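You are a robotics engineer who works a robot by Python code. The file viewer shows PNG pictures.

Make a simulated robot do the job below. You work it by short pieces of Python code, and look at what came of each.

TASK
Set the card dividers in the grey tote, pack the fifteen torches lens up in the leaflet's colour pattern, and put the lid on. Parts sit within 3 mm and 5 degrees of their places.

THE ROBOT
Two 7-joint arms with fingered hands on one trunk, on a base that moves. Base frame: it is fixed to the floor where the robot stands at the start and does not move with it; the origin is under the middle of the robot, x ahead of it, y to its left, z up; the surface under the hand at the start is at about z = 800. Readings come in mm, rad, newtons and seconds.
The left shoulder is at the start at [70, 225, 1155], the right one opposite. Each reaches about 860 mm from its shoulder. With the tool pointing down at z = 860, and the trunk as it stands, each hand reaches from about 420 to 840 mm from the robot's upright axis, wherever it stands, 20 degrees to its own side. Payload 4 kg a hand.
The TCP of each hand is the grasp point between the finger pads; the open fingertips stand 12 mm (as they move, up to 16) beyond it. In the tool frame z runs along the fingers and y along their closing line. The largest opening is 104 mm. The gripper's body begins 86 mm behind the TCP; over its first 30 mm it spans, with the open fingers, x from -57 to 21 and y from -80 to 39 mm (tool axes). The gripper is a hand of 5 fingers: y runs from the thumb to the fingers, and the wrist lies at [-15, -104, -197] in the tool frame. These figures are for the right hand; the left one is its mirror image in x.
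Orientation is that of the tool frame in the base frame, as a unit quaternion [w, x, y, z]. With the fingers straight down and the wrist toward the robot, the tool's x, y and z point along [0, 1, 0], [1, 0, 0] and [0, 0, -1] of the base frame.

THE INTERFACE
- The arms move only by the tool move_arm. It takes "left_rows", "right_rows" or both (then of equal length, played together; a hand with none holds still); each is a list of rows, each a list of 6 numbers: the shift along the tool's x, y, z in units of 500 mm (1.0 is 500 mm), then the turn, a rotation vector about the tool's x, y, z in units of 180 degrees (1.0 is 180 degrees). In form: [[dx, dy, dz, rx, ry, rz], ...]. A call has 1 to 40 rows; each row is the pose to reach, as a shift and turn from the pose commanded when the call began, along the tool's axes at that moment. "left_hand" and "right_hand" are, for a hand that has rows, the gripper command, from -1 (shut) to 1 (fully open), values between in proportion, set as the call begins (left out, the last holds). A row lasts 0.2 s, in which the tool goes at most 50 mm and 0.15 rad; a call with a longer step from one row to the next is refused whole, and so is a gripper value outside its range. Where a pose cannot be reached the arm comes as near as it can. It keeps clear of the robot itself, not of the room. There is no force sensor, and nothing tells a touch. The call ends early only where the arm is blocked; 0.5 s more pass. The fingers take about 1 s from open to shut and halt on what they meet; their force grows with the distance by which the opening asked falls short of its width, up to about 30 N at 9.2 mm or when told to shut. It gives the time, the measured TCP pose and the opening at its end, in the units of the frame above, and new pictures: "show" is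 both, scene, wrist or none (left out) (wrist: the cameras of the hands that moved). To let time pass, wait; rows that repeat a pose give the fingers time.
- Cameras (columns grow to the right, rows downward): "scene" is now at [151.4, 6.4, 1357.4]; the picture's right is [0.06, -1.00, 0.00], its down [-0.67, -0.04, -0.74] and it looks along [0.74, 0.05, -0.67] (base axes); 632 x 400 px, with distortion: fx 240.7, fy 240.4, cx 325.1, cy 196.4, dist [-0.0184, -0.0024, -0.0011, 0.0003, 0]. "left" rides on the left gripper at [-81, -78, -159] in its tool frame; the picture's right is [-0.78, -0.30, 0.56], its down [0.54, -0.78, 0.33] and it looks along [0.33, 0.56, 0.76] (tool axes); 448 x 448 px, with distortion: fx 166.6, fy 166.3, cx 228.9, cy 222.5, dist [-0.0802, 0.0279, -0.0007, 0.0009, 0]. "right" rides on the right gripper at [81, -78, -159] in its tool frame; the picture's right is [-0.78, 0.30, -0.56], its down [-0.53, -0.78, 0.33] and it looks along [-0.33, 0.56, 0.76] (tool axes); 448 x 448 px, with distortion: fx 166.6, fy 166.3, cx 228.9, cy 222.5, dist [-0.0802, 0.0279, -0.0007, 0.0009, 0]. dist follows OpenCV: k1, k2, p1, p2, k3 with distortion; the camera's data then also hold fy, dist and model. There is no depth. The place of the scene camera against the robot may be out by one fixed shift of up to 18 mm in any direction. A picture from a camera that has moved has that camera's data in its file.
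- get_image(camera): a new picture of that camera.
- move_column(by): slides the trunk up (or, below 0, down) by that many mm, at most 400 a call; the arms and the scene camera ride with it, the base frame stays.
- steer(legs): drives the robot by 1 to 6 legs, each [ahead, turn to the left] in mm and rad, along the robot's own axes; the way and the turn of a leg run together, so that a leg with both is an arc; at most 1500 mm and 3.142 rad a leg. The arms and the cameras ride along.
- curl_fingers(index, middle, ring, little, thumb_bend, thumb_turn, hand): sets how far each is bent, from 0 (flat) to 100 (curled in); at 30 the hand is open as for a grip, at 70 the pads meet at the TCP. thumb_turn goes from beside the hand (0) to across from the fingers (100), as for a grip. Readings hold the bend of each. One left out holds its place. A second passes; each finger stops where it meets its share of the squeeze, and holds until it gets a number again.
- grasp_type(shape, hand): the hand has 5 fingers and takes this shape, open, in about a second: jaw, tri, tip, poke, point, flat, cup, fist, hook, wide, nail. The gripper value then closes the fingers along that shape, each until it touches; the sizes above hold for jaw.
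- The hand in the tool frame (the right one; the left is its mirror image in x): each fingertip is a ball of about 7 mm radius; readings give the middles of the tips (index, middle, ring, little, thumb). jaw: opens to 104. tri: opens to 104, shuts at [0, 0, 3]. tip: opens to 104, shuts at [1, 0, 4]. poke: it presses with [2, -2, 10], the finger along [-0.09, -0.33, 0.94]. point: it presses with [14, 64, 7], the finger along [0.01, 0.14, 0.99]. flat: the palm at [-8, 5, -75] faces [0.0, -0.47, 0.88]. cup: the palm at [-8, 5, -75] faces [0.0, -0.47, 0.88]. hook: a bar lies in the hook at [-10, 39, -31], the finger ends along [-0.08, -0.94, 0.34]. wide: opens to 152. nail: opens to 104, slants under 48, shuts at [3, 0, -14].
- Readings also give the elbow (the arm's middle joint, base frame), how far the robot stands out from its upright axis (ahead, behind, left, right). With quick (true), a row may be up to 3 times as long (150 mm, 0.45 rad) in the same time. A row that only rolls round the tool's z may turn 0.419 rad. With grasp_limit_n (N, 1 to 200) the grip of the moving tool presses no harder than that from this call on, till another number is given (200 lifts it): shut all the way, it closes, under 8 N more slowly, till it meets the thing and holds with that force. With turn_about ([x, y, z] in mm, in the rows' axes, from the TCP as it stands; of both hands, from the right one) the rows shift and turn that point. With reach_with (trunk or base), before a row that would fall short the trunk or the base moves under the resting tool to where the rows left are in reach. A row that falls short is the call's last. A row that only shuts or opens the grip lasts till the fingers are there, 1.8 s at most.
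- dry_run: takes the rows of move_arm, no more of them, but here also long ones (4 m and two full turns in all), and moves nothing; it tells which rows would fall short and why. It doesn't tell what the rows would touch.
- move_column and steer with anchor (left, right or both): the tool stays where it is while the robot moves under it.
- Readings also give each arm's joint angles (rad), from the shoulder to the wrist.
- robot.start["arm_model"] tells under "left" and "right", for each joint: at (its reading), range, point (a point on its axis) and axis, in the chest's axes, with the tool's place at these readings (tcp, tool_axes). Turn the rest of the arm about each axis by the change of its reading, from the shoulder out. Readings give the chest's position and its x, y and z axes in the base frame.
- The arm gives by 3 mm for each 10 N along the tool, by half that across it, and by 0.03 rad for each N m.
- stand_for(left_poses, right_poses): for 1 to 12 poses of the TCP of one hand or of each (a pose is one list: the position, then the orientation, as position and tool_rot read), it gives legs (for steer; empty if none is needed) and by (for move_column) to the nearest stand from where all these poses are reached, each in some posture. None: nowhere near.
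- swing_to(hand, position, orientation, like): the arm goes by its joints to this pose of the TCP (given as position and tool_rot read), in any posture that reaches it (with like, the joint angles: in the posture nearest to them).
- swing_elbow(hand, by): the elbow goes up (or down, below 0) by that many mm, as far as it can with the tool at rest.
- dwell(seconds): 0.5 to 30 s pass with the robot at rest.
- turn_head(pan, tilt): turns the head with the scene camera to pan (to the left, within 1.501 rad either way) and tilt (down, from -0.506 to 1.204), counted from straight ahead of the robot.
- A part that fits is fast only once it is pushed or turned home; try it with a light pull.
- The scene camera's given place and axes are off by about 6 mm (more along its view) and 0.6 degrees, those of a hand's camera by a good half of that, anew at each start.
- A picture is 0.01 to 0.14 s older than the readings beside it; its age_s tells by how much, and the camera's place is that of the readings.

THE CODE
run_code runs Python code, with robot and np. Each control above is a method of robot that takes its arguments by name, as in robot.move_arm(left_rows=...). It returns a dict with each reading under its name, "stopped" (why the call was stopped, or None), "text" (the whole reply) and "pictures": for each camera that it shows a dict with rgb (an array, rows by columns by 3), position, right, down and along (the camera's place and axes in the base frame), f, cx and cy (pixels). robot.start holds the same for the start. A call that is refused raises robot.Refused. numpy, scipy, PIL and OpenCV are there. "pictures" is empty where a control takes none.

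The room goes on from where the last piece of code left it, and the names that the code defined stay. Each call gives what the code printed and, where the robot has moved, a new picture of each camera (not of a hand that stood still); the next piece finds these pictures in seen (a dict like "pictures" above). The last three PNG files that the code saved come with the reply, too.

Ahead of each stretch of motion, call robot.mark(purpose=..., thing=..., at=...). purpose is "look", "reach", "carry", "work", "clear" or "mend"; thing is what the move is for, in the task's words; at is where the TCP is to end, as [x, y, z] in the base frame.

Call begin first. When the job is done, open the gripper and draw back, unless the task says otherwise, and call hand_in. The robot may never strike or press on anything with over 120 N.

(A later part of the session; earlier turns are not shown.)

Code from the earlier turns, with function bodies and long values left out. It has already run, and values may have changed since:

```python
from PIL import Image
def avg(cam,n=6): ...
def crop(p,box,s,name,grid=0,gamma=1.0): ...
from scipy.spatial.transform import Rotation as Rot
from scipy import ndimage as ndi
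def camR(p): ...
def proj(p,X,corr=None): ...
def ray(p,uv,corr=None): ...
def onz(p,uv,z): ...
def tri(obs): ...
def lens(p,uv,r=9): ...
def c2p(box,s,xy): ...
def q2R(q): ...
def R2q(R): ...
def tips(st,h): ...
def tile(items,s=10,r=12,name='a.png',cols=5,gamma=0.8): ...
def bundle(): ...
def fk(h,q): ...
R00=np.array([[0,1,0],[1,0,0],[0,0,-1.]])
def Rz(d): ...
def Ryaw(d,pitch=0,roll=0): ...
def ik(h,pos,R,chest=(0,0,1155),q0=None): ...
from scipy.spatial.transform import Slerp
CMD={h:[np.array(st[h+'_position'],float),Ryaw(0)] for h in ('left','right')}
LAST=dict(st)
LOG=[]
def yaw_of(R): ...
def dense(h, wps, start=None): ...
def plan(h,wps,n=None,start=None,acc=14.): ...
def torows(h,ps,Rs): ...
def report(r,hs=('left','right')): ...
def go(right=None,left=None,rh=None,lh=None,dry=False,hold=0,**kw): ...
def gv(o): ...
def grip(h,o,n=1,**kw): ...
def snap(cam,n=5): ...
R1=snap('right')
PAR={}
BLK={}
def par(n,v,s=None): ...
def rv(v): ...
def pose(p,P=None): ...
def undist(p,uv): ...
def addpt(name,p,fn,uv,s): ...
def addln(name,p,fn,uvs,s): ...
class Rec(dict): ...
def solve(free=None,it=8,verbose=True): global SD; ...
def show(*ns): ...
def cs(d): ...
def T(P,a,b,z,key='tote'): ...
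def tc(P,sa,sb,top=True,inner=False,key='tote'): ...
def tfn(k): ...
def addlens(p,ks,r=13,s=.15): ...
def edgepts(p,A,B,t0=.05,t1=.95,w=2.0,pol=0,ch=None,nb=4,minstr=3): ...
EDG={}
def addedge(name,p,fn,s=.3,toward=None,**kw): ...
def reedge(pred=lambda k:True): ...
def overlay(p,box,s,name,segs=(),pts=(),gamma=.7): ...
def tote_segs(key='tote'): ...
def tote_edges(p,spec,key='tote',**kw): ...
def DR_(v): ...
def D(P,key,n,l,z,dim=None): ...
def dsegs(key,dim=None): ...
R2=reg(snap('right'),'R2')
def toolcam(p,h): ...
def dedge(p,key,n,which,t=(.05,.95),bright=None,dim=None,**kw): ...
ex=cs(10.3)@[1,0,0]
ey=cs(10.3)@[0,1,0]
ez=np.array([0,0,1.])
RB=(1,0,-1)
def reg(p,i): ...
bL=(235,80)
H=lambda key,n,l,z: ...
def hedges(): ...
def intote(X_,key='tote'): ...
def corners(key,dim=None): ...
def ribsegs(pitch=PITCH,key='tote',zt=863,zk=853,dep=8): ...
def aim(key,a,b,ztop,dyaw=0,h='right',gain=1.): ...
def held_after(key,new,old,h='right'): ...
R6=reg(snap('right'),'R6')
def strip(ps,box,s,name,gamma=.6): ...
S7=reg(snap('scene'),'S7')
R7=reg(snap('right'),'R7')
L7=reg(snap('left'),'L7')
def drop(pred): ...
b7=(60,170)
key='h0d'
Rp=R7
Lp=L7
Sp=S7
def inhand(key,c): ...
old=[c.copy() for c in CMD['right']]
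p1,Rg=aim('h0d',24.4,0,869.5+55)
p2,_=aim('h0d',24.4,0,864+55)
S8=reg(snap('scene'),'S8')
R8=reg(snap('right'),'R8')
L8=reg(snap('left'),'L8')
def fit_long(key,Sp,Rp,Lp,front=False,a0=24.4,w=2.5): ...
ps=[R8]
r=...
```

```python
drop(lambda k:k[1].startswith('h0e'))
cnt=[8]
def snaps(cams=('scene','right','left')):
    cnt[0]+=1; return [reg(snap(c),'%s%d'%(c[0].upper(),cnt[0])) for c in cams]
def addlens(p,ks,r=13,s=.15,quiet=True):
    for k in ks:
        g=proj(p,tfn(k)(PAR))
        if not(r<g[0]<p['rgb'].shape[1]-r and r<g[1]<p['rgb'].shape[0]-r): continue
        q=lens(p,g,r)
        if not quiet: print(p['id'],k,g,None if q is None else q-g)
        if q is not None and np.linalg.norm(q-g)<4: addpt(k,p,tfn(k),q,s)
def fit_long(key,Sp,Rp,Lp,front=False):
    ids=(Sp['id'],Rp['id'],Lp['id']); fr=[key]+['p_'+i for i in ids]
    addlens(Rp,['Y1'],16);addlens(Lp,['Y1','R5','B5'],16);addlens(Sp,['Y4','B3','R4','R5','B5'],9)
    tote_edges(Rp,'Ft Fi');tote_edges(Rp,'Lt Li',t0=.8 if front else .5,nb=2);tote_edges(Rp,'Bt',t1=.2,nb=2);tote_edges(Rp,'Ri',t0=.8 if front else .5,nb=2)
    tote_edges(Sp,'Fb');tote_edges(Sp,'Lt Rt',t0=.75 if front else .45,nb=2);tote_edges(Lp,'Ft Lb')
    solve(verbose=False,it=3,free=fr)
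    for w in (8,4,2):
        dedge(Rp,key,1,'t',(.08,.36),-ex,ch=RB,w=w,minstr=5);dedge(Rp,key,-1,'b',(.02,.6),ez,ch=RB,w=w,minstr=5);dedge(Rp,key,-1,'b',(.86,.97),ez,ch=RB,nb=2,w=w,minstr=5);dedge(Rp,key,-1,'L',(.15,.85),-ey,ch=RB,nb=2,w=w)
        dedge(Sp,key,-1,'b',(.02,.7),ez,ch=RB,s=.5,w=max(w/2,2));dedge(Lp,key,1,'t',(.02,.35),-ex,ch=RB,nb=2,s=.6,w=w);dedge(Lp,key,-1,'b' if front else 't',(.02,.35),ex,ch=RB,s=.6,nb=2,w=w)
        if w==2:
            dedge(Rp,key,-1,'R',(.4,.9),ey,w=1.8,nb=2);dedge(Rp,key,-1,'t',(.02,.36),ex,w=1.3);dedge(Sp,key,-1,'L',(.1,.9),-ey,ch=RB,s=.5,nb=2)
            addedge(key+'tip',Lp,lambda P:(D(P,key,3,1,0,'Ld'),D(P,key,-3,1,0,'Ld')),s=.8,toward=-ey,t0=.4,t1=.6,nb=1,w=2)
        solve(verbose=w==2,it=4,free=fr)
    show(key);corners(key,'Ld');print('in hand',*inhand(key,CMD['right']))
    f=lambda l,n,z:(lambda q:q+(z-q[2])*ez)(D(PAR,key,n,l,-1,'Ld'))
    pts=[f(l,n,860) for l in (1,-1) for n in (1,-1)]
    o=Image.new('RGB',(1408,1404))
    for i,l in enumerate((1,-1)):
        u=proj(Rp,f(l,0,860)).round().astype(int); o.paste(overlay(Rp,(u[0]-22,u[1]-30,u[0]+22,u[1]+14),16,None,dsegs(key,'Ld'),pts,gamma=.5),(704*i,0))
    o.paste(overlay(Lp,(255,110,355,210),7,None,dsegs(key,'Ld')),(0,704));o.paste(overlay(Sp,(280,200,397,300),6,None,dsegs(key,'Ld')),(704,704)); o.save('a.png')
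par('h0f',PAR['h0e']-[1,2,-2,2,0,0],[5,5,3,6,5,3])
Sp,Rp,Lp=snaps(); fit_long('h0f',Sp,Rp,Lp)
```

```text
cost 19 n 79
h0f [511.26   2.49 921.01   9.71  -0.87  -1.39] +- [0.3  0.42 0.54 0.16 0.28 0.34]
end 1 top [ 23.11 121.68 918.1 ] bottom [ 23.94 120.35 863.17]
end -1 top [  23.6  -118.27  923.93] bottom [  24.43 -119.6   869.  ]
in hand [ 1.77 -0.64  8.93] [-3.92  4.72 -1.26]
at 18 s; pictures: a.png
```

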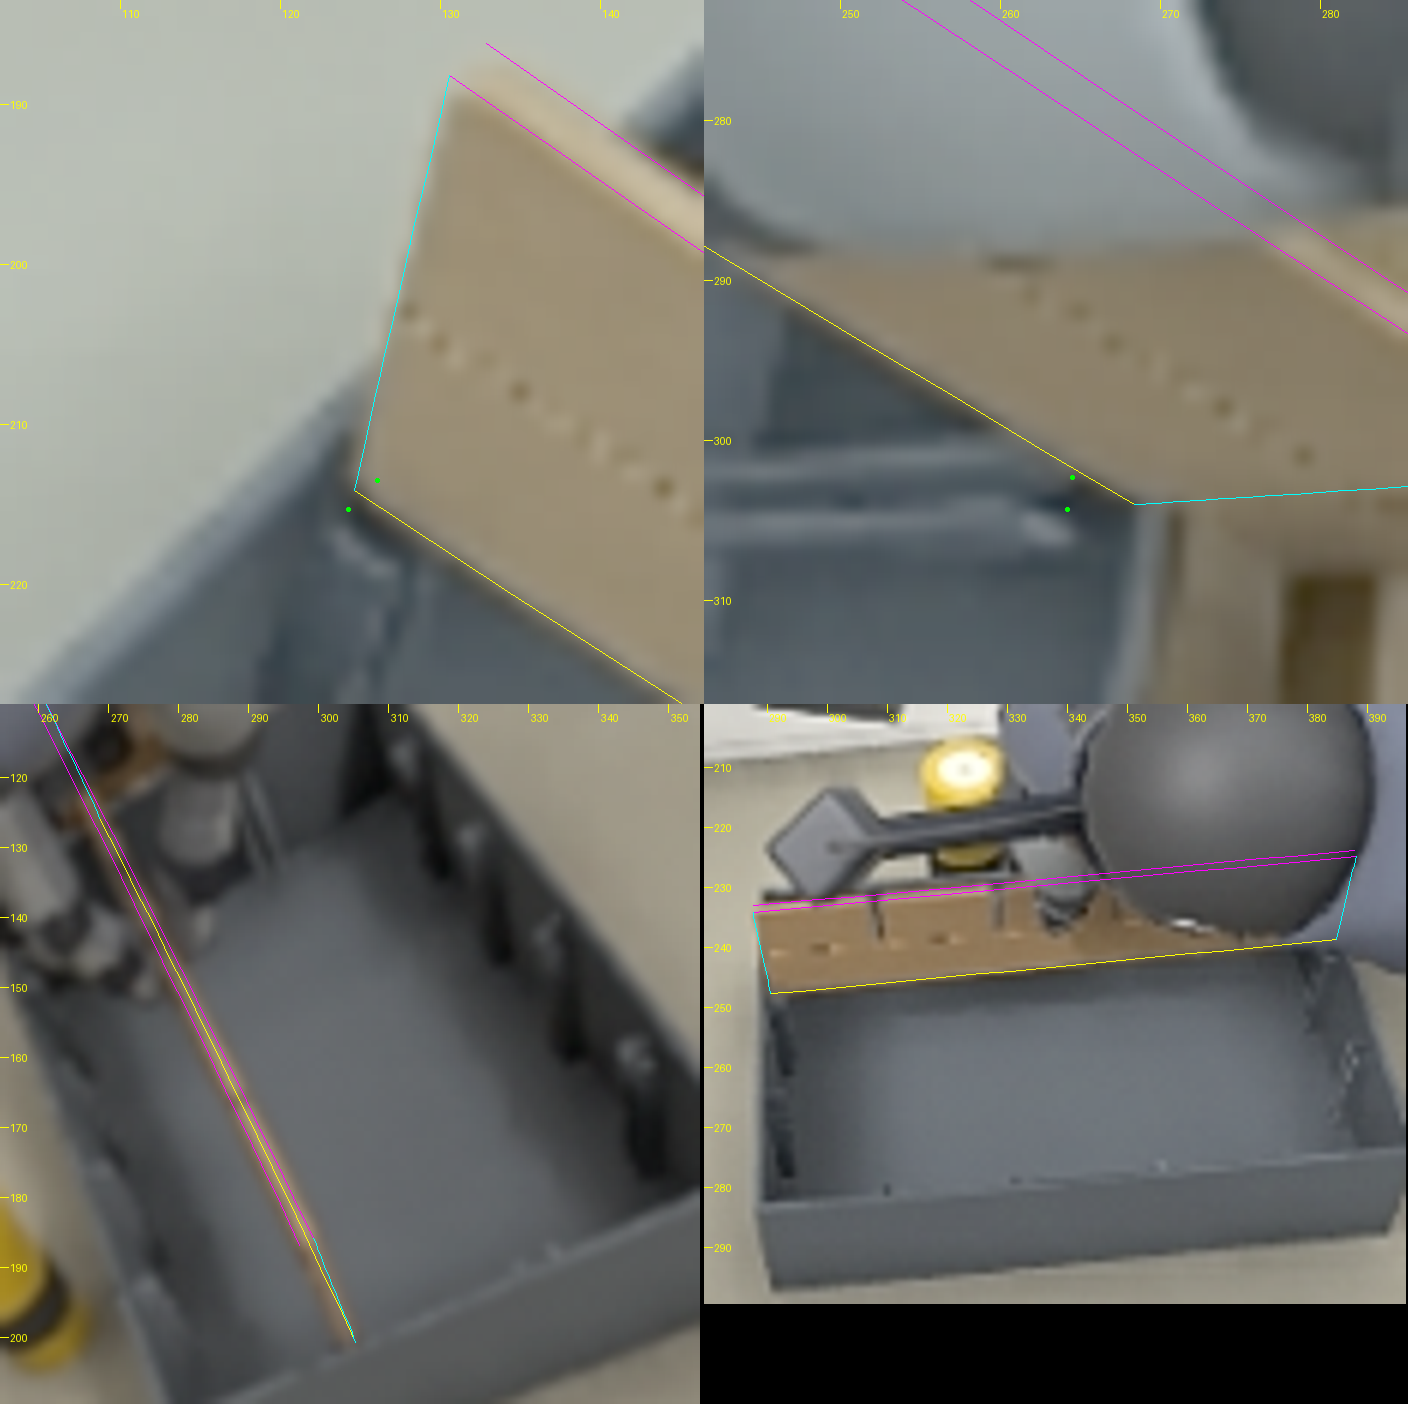

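```python
robot.mark(purpose='carry',thing='long card divider',at=[510,3,851])
old=[c.copy() for c in CMD['right']]
p2,Rg=aim('h0f',24.4,0,900)
r=go(right=[(old[0]+[0,0,-11],old[1],3,9),(p2,Rg,0,9)]); print(r['right_fingertips'])
held_after('h0f','h0g',old)
Sp,Rp,Lp=snaps(); fit_long('h0g',Sp,Rp,Lp)
```

```text
3 rows
right t 19.2 pos [510.4, 0.2, 889.4] yaw 13.54 err [-1.   -1.31 -1.56] [-0.1  -0.14  0.13] open 0.0
[[8.4, 7.4, 3.9], [-8.9, 6.0, 4.7], [-24.7, -3.3, -64.7], [-37.2, -6.3, -70.7], [0.0, -6.5, 3.3]]
cost 29 n 77
  big ('R10', 'h0g_R-1_0.40') [-0.65  1.69]
h0g [511.88  -0.84 899.08   9.75  -0.83   0.78] +- [0.35 0.44 0.65 0.19 0.28 0.41]
end 1 top [ 23.02 118.32 900.71] bottom [ 23.82 119.07 845.77]
end -1 top [  23.8  -121.67  897.45] bottom [  24.59 -120.92  842.51]
in hand [ 0.6  -2.26  8.13] [-3.72  3.89 -0.47]
at 19 s; pictures: scene, right, a.png
```

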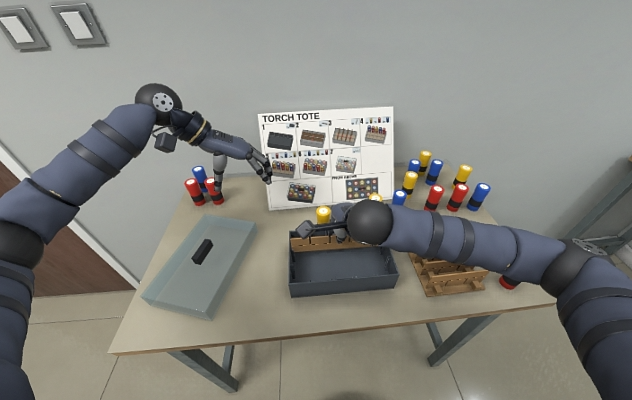

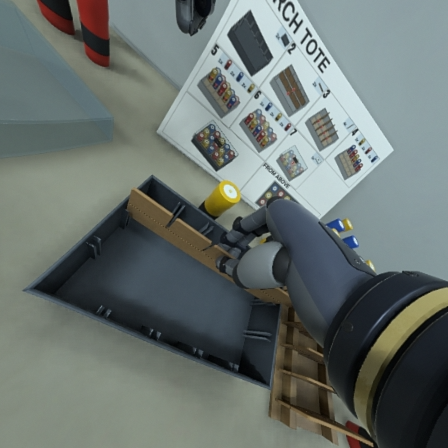

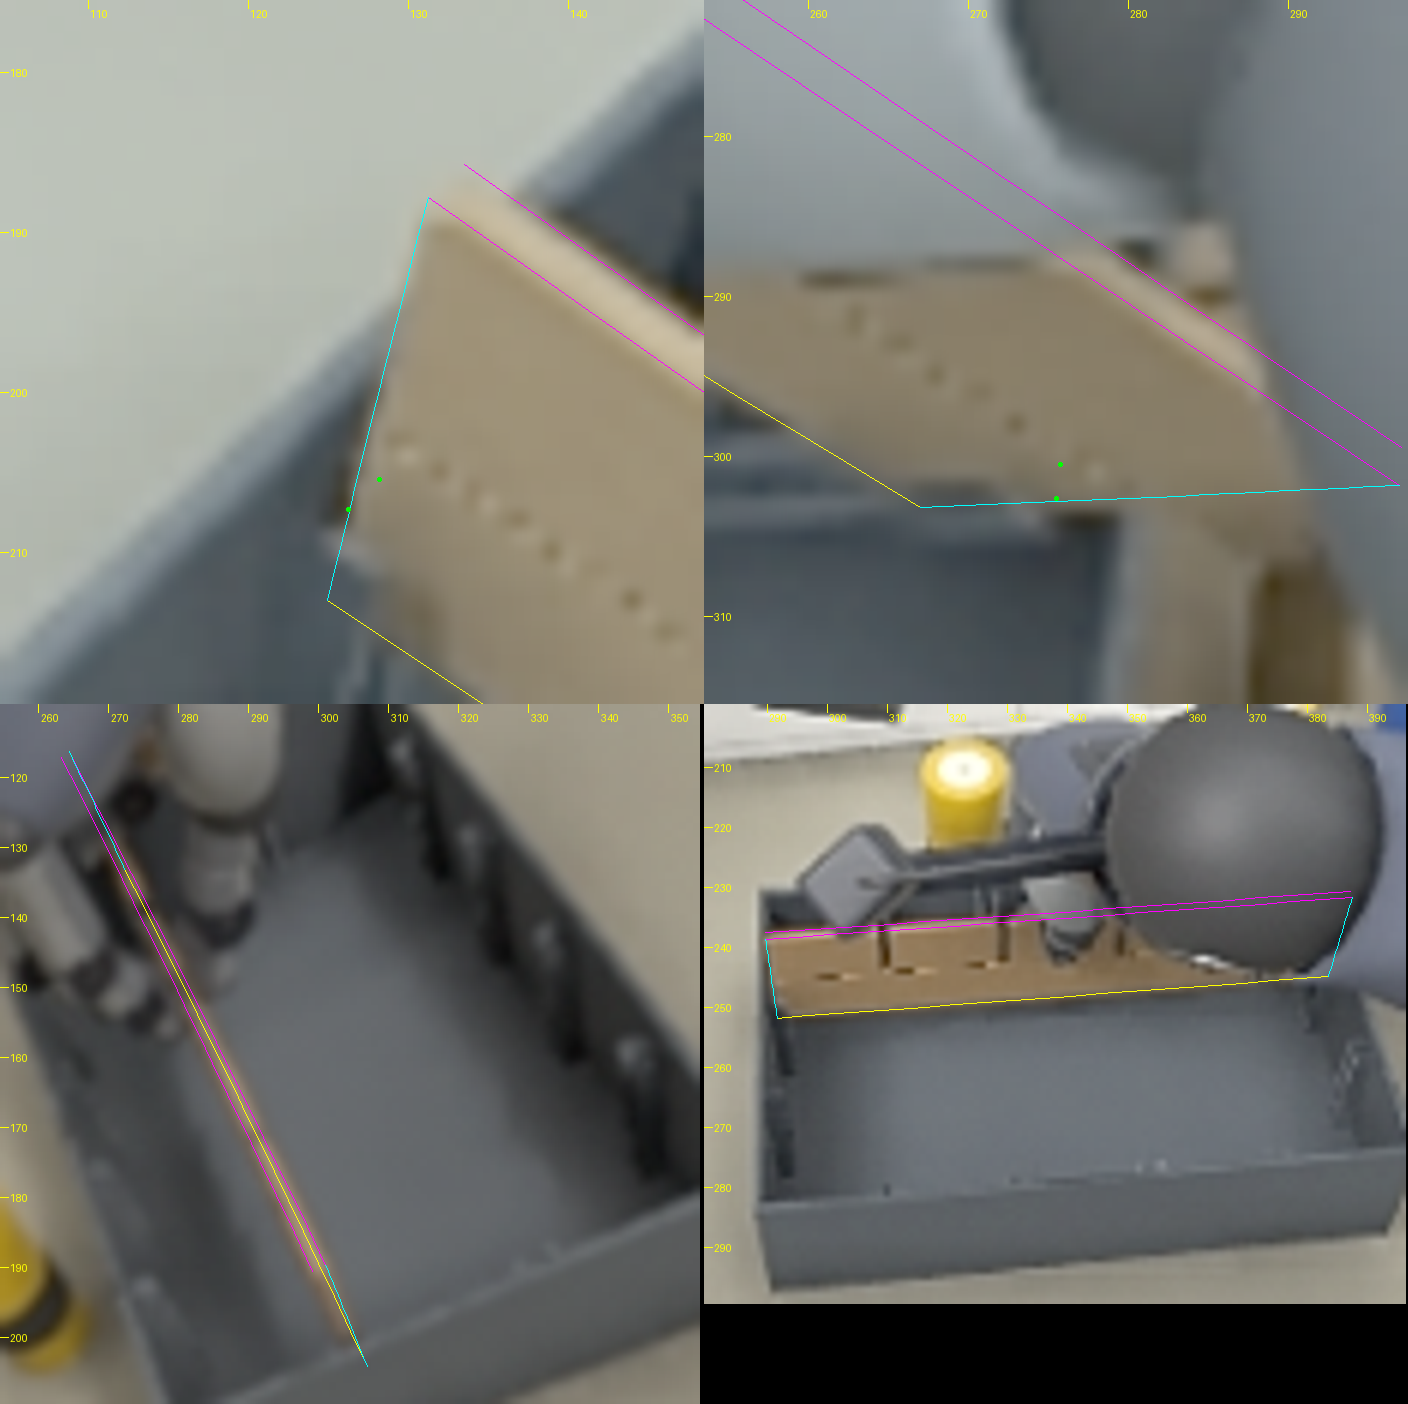

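```python
old=[c.copy() for c in CMD['right']]
p2,Rg=aim('h0g',24.4,0,859.3)
Rg=Slerp([0,1],Rot.from_matrix(np.array([old[1],Rg])))(0.7).as_matrix()
r=go(right=[(p2+[0,-.3,0],Rg,0,12)],grasp_limit_n=7); print(r['right_fingertips'],r['right_bend'])
held_after('h0g','h0h',old)
Sp,Rp,Lp=snaps()
overlay(Rp,(40,130,320,420),5,'a.png',dsegs('h0h')+tote_segs()[1::3],gamma=.55)
```

```text
4 rows
right t 20.4 pos [511.9, 2.7, 851.9] yaw 13.56 err [-0.11 -0.2   0.75] [ 0.08 -0.27  0.24] open 0.0
[[8.4, 7.4, 3.9], [-8.0, 6.7, 3.8], [-24.7, -3.3, -64.7], [-37.2, -6.3, -70.7], [0.3, -6.8, 2.8]] [70.0, 70.0, 100.0, 100.0, 70.0, 100.0]
at 20 s; pictures: scene, right, a.png
```

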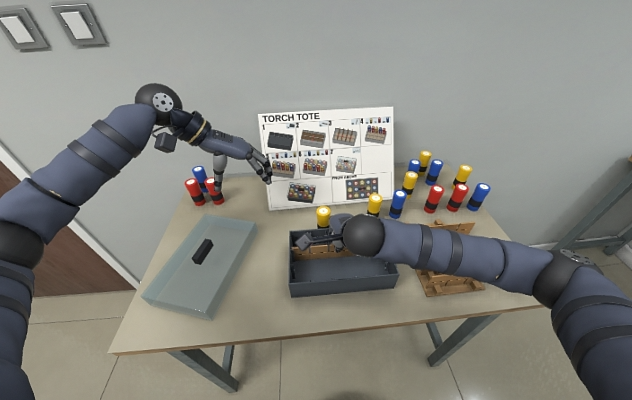

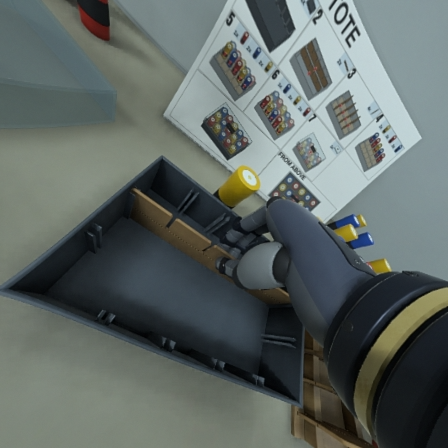

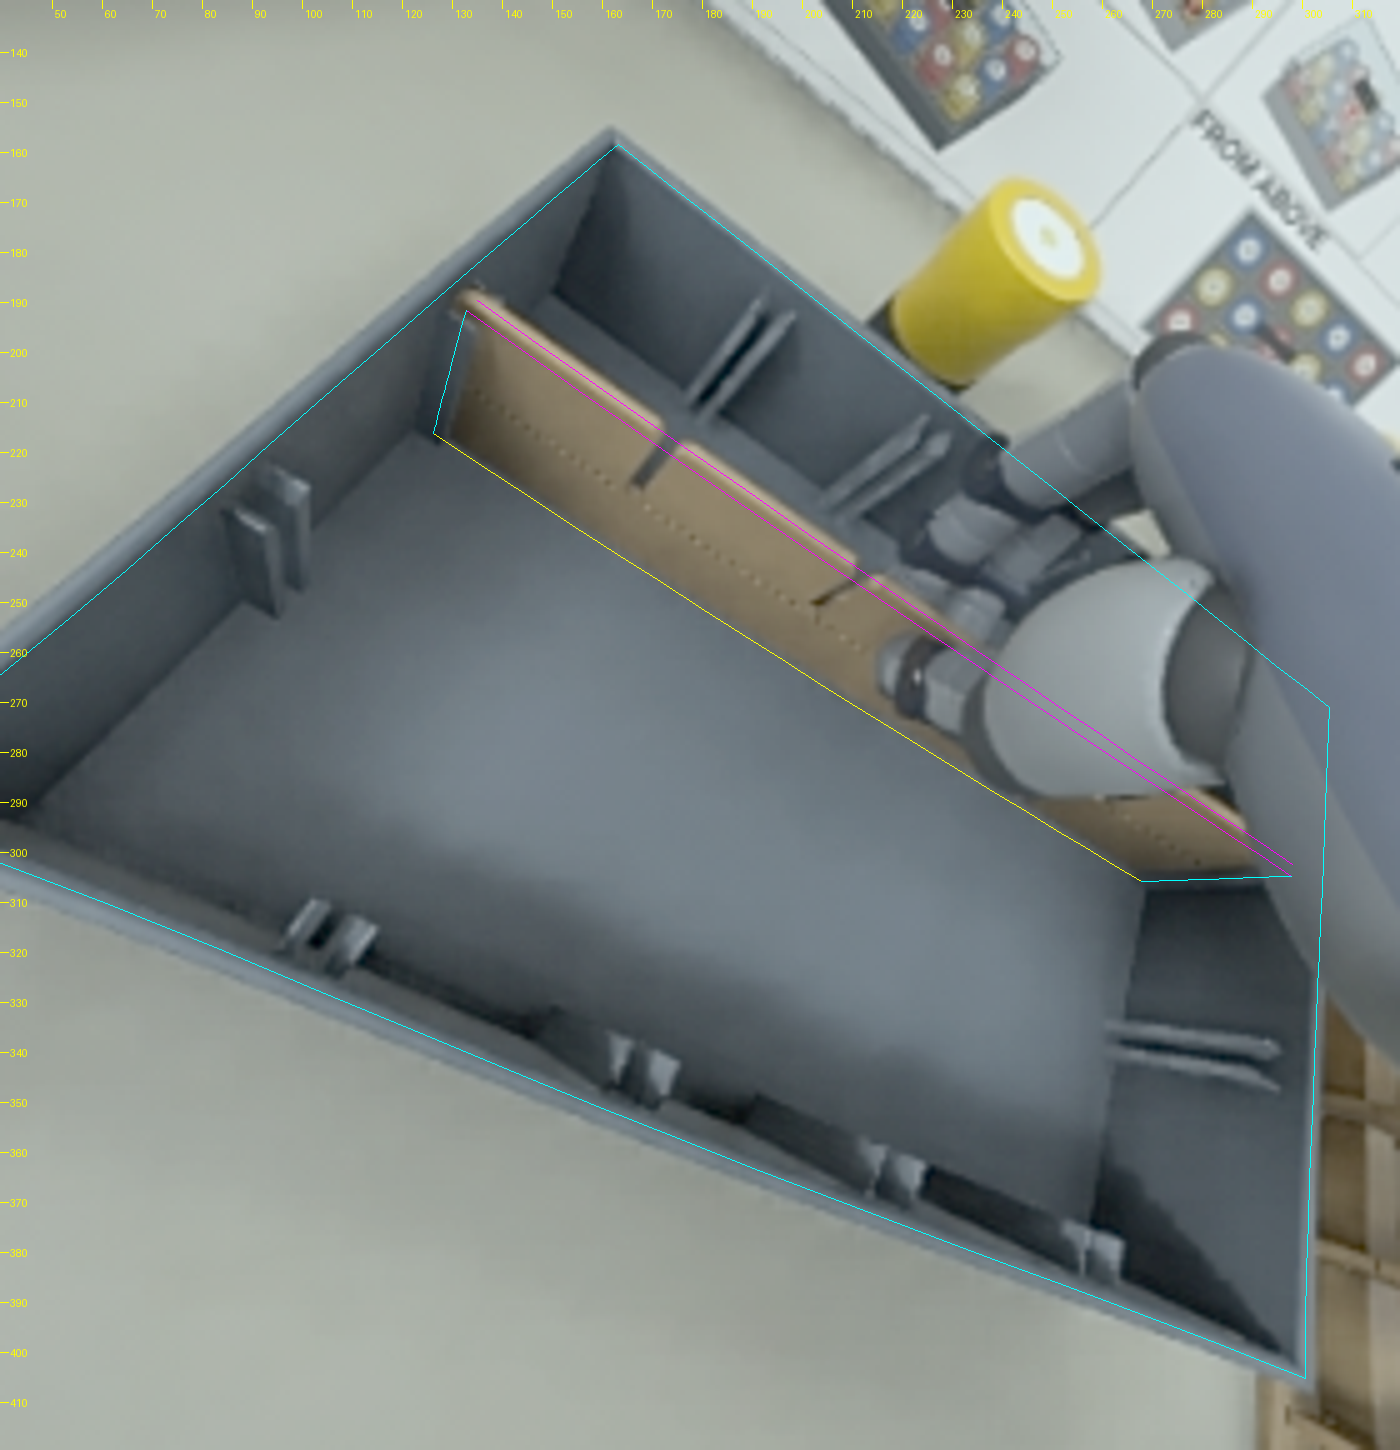

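```python
key='h0h'; ids=(Rp['id'],Lp['id']); fr=[key]+['p_'+i for i in ids]
addlens(Rp,['Y1'],16);addlens(Lp,['Y1','R5','B5'],16)
tote_edges(Rp,'Ft Fi Lt Li');tote_edges(Rp,'Bt Bi',t1=.22,nb=2);tote_edges(Rp,'Ri',t0=.6,nb=2);tote_edges(Lp,'Ft Lb')
solve(verbose=False,it=3,free=fr)
for w in (3,1.6):
    dedge(Rp,key,1,'t',(.03,.18),-ex,ch=RB,w=w,nb=2);dedge(Rp,key,1,'t',(.22,.38),-ex,ch=RB,w=w,nb=2);dedge(Rp,key,-1,'b',(.05,.6),ez,ch=RB,w=w);dedge(Rp,key,-1,'b',(.86,.95),ez,ch=RB,nb=2,w=w);dedge(Rp,key,-1,'t',(.02,.36),ex,w=1.5)
    addedge(key+'tip',Rp,lambda P:(D(P,key,3,1,0,'Ld'),D(P,key,-3,1,0,'Ld')),s=.4,toward=-ey,t0=.4,t1=.6,nb=1,w=w+1)
    dedge(Lp,key,1,'t',(.1,.35),-ex,ch=RB,nb=2,s=.6,w=w);dedge(Lp,key,-1,'t',(.1,.35),ex,ch=RB,s=.6,nb=2,w=w)
    solve(verbose=False,it=4,free=fr)
solve();show(key,'tote','tdim','z0','Ld');corners(key)
def prof(p,A,B,n=None,ch=None):
    n=n or int(np.linalg.norm(B-A)*5); t=np.linspace(0,1,n); uv=proj(p,A+np.outer(t,B-A)); a=p['rgb'].astype(float); g=a.mean(2) if ch is None else a@np.array(ch)
    return t,ndi.map_coordinates(g,[uv[:,1],uv[:,0]],order=3)
def slots(p,key,rng=((62,85),(14,36))):
    out=[]
    for lo,hi in rng:
        L=PAR['Ld'][0]/2; A,B=D(PAR,key,0,lo/L,0,'Ld'),D(PAR,key,0,hi/L,0,'Ld'); t,g=prof(p,A,B); d=np.gradient(ndi.gaussian_filter1d(g,2))
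        e=[lo+(hi-lo)*t[np.argmin(d)],lo+(hi-lo)*t[np.argmax(d)]]; out.append([round(x,1) for x in e]+[round(intote(D(PAR,key,0,np.mean(e)/L,0,'Ld'))[1],1)])
    return out
print(slots(Rp,key),slots(R2,'d1',((62,85),(14,36),(-36,-14),(-85,-62))))
for a in (-71.5,-69,70):
    t,g=prof(Rp,T(PAR,a,-90,860),T(PAR,a,90,860)); g=ndi.gaussian_filter1d(g,2)
    from scipy.signal import find_peaks
    pk,_=find_peaks(g,prominence=6); print(a,np.round(-90+180*t[pk],1))
```

```text
cost 282 n 1053
  big ('R7', 'h0d_R-1_0.40') [ 0.4  -1.22]
  big ('R10', 'h0g_R-1_0.40') [-0.34  1.99]
h0h [513.46   0.78 860.08   9.99   0.45   0.64] +- [0.98 0.81 1.77 0.62 0.44 1.28]
tote [488.58  -3.1    9.62] +- [0.58 0.52 0.09]
tdim [153.04 250.44 866.46] +- [0.32 0.42 0.9 ]
z0 [800.8] +- [1.]
Ld [240.41  55.04   3.29] +- [0.8  0.63 0.08]
end 1 top [ 24.4  119.86 861.42] bottom [ 23.96 120.46 806.38]
end -1 top [  25.96 -120.53  858.75] bottom [  25.52 -119.92  803.71]
[[np.float64(73.1), np.float64(78.5), np.float64(75.5)], [np.float64(24.7), np.float64(29.5), np.float64(26.8)]] [[np.float64(71.0), np.float64(76.5), np.float64(-194.0)], [np.float64(22.3), np.float64(27.1), np.float64(-243.0)], [np.float64(-34.0), np.float64(-18.0), np.float64(-293.7)], [np.float64(-74.6), np.float64(-71.4), np.float64(-340.7)]]
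-71.5 [-77.4 -68.6 -28.5 -19.7  14.3  28.1  44.3]
-69 [-76.  -68.2 -27.9 -19.3  21.3  28.9  61.   69.4  77.2]
70 [-62.6 -22.1  -2.3  21.9  29.5  54.4  69.6  77.2]
at 20 s; pictures: none, as the robot has not moved
```

```python
ey=cs(9.6)@[0,1,0]; ex=cs(9.6)@[1,0,0]
r=go(right=[(CMD['right'][0]-2.0*ey,CMD['right'][1],0,3)]); print(r['right_fingertips'])
Rp,=snaps(('right',))
def loc(Rp,spec=None):
    tote_edges(Rp,'Ft Fi Lt Li');tote_edges(Rp,'Bt Bi',t1=.22,nb=2);tote_edges(Rp,'Ri',t0=.8,nb=2);addlens(Rp,['Y1'],16);solve(verbose=False,it=3,free=['p_'+Rp['id']])
loc(Rp)
def tslots(p,a,z=859.5,rng=((62,85),(14,36))):
    out=[]
    for lo,hi in rng:
        t,g=prof(p,T(PAR,a,lo,z),T(PAR,a,hi,z)); d=np.gradient(ndi.gaussian_filter1d(g,2))
        e=[lo+(hi-lo)*t[np.argmin(d)],lo+(hi-lo)*t[np.argmax(d)]]; out.append(np.round(e+[np.mean(e)],1).tolist())
    return out
print(tslots(Rp,24.4),tslots(Rp,25.2))
overlay(Rp,(110,160,240,280),10,'a.png',[(T(PAR,-70,b,859.5),T(PAR,70,b,859.5)) for b in (73.3,24.4)]+[(T(PAR,24.4,-120,859.5),T(PAR,24.4,120,859.5),(0,255,0))],gamma=.55)
```

```text
1 rows
right t 20.8 pos [511.4, 1.9, 851.5] yaw 13.56 err [-0.95  0.97  0.35] [ 0.08 -0.27  0.24] open 0.0
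[[8.4, 7.4, 3.9], [-8.0, 6.7, 3.8], [-24.7, -3.3, -64.7], [-37.2, -6.3, -70.7], [0.3, -6.8, 2.8]]
[[72.0, 77.7, 74.8], [23.5, 27.9, 25.7]] [[71.8, 77.7, 74.7], [23.4, 28.3, 25.8]]
at 21 s; pictures: scene, a.png
```

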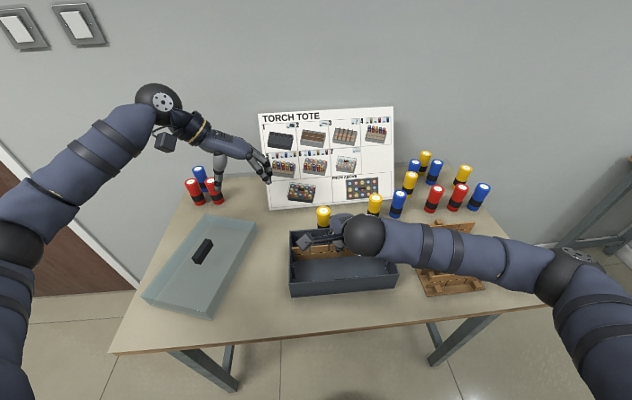

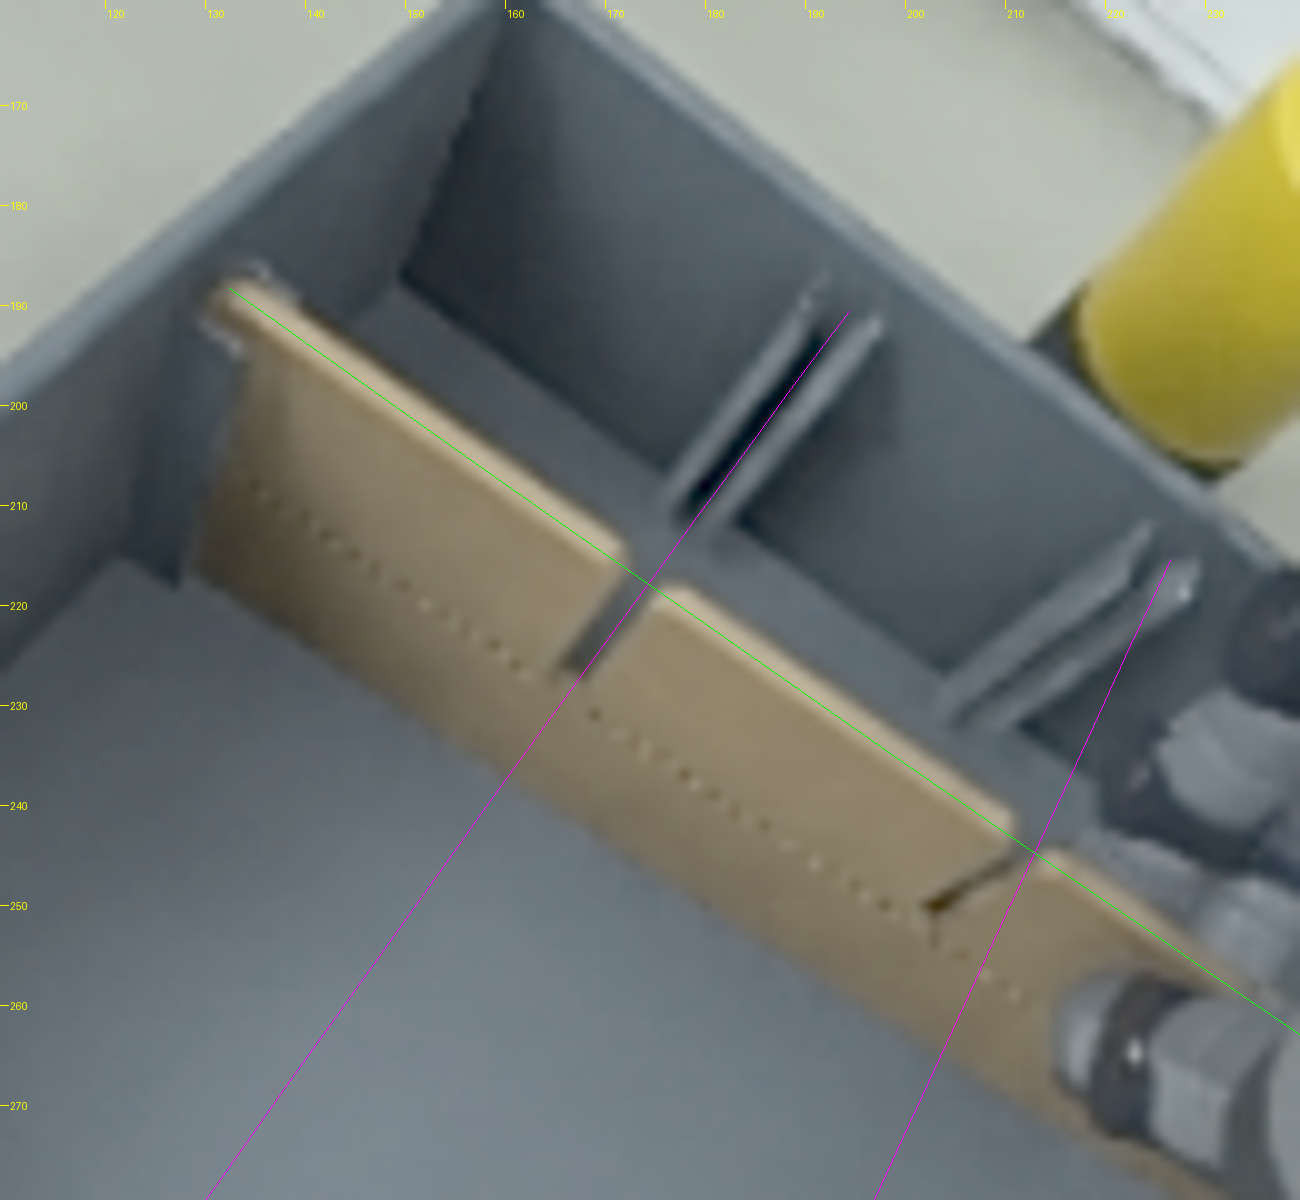

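```python
def go(right=None,left=None,rh=None,lh=None,dry=False,hold=0,pre=0,**kw):
    W={h:w for h,w in (('right',right),('left',left)) if w}
    pl={h:plan(h,w) for h,w in W.items()}; N=max(len(v[0]) for v in pl.values())
    pl={h:plan(h,w,N) for h,w in W.items()}
    args={}
    for h in pl:
        rows=torows(h,*pl[h]); args[h+'_rows']=[[0.]*6]*pre+rows+[rows[-1]]*hold
    if dry:
        r=robot.dry_run(**args); print(N,'rows',r['text'].split('\n')[0][:400]); return r
    if rh is not None: args['right_hand']=rh
    if lh is not None: args['left_hand']=lh
    r=robot.move_arm(**args,**kw)
    for h in pl: CMD[h]=[pl[h][0][-1].copy(),pl[h][1][-1].copy()]
    print(N,'rows'); report(r,list(pl)); LOG.append((r,{h:[c.copy() for c in CMD[h]] for h in CMD}))
    for h in pl:
        if r['stopped'] or np.linalg.norm(np.array(r[h+'_position'])-CMD[h][0])>6: print(r['text']); raise RuntimeError('fell short')
    return r
go(right=[(CMD['right'][0]-0.9*ey,CMD['right'][1],0,3)])
show('d1'); d=PAR['d1']; g=np.array([d[0],d[1],d[2]-8.3]); Rg=Ryaw(d[3])
c=CMD['right']
robot.mark(purpose='clear',thing='long card divider',at=[round(c[0][0]),round(c[0][1]),895])
r=go(right=[(c[0]+[0,0,44],c[1],0,25)],rh=gv(18),pre=1) if False else None
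robot.mark(purpose='reach',thing='second long card divider',at=g.round().tolist())
r=go(right=[(c[0]+[0,0,58],c[1],25,25),(g+[0,0,55],Rg,28,45),(g,Rg,0,15)],rh=gv(18),pre=1)
Sp,Rp,Lp=snaps()
addlens(Rp,['Y2','B1','Y3','B2','Y4','B3'],20,.2);solve(free=['p_'+Rp['id']],verbose=False)
overlay(Rp,(0,110,300,360),5,'a.png',dsegs('d1')+dsegs('d2'),[CMD['right'][0]+CMD['right'][1]@t for t in np.array(r['right_fingertips'])[[0,1,4]]])
overlay(Sp,(275,205,410,305),10,'b.png')
```

```text
1 rows
right t 21.2 pos [512.6, 2.7, 852.3] yaw 13.56 err [0.1  2.66 1.15] [ 0.08 -0.27  0.24] open 0.0
d1 [ 591.05 -257.28  861.62   10.53   -0.23    0.05] +- [ 0. -0.  0.  0. -0.  0.]
13 rows
right t 25.2 pos [591.3, -256.9, 852.0] yaw 10.55 err [ 0.25  0.38 -1.32] [ 0.09 -0.07  0.02] open 17.5
at 25 s; pictures: scene, right, a.png, b.png
```

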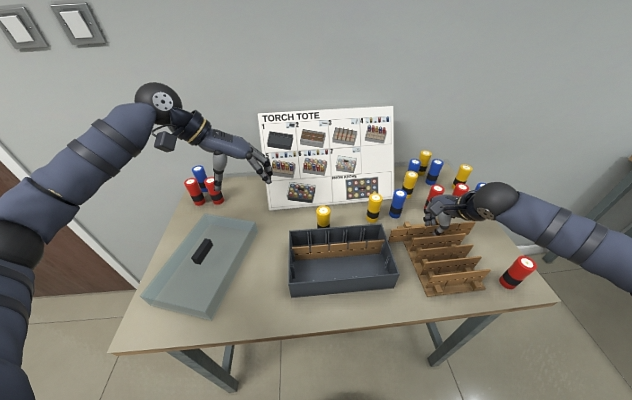

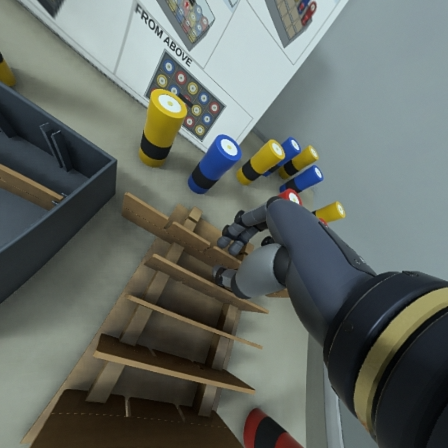

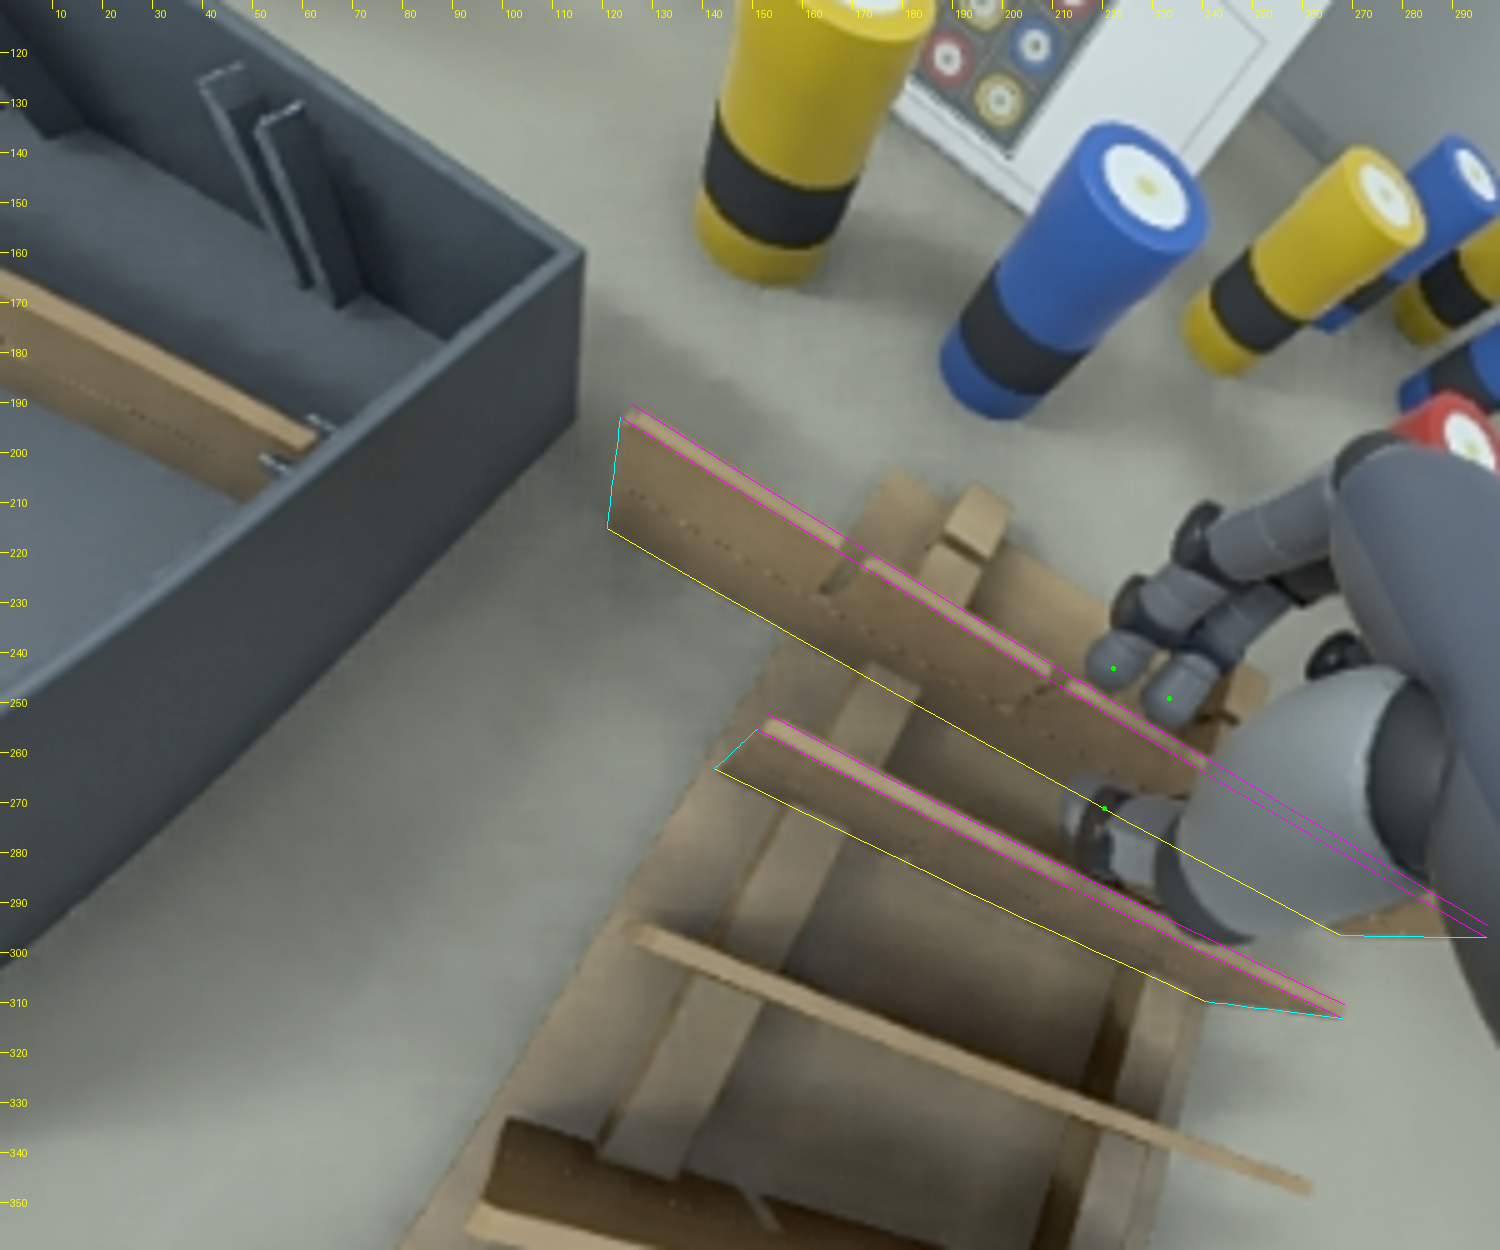

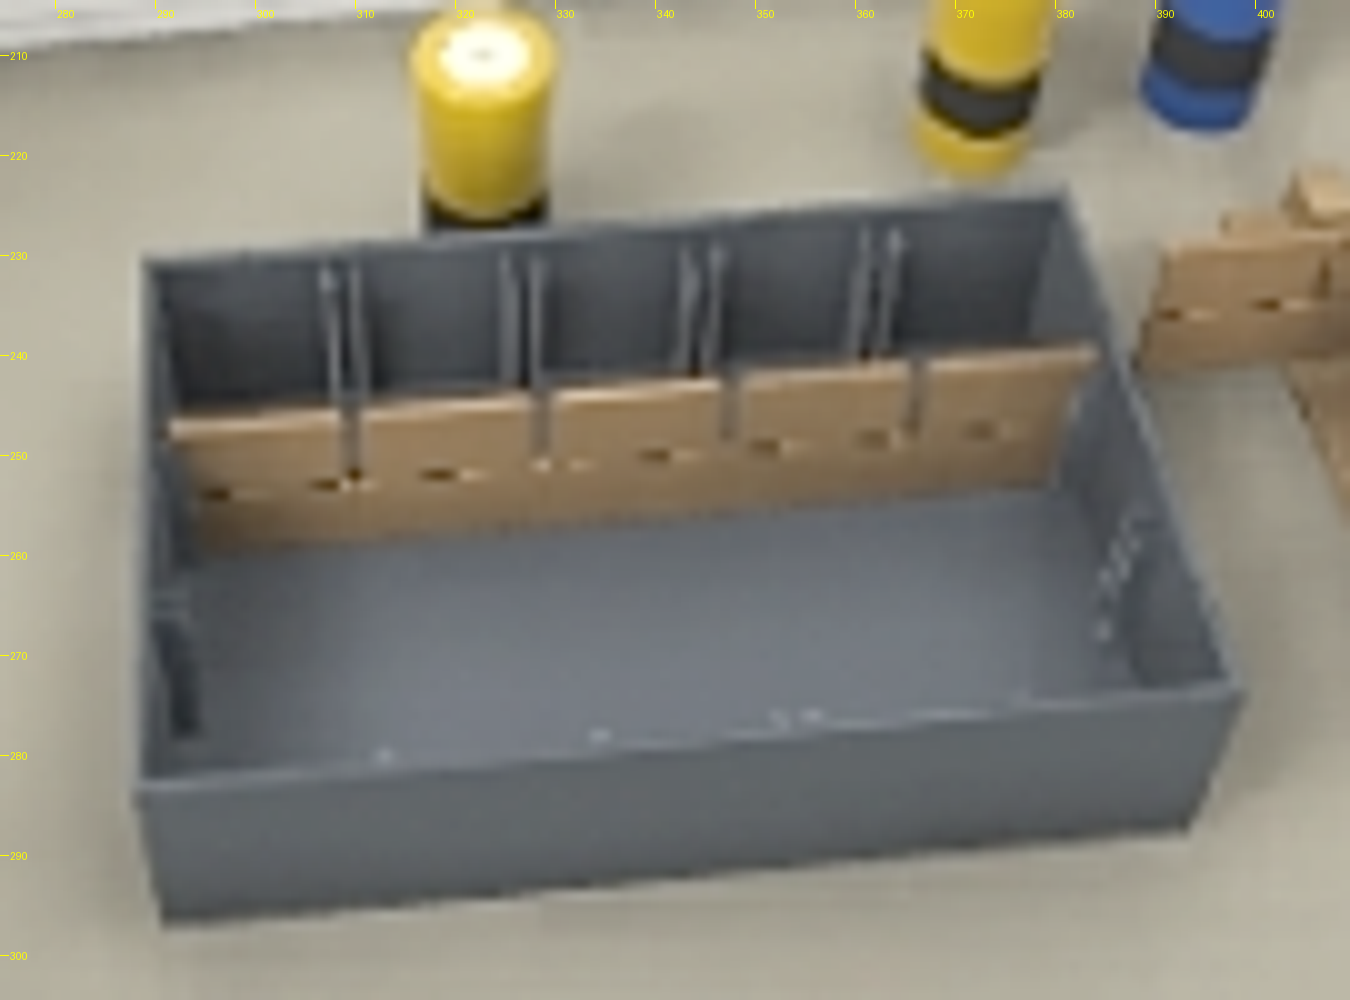

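```python
r=grip('right',0,grasp_limit_n=7)
old=[c.copy() for c in CMD['right']]
tg=T(PAR,-24.5,0,0)
robot.mark(purpose='carry',thing='second long card divider',at=[round(tg[0]),round(tg[1]),851])
r=go(right=[(old[0]+[0,0,80],old[1],40,20),((tg[0],tg[1],935),Ryaw(10.5,-1.5),22,40),((tg[0],tg[1],920),Ryaw(10.5,-1.5),0,12)]);print(r['right_fingertips'],r['right_bend'])
held_after('d1','h1a',old)
Sp,Rp,Lp=snaps(); fit_long('h1a',Sp,Rp,Lp,front=True)
overlay(Rp,(60,140,300,350),7,'b.png',dsegs('h1a')+tote_segs()[1::3],gamma=.55)
```

```text
right t 26.7 pos [591.3, -256.8, 852.2] yaw 10.55 err [ 0.25  0.48 -1.12] [ 0.01 -0.16  0.02] open 0.5
[70.0, 70.0, 98.0, 99.0, 71.0, 100.0] [[8.1, 7.4, 3.2], [-8.8, 5.6, 4.4], [-24.6, -6.5, -59.7], [-35.0, -7.5, -65.2], [-0.1, -6.3, 2.9]]
13 rows
right t 29.8 pos [464.5, -6.9, 920.2] yaw 10.39 err [0.08 0.29 0.2 ] [ 0.23 -0.1  -0.11] open 0.6
[[8.1, 7.4, 3.2], [-8.8, 5.6, 4.4], [-24.9, -5.4, -64.6], [-37.4, -6.3, -70.6], [-0.1, -6.3, 2.9]] [70.0, 70.0, 100.0, 100.0, 71.0, 100.0]
cost 25 n 76
h1a [465.39  -6.41 927.98   5.94   4.28  -0.18] +- [0.29 0.53 0.63 0.18 0.28 0.43]
end 1 top [-15.73 120.56 927.61] bottom [-19.84 120.66 872.72]
end -1 top [ -31.09 -119.35  928.35] bottom [ -35.2  -119.26  873.46]
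in hand [0.89 0.59 8.  ] [-4.55  2.78 -0.06]
at 30 s; pictures: scene, right, a.png, b.png
```

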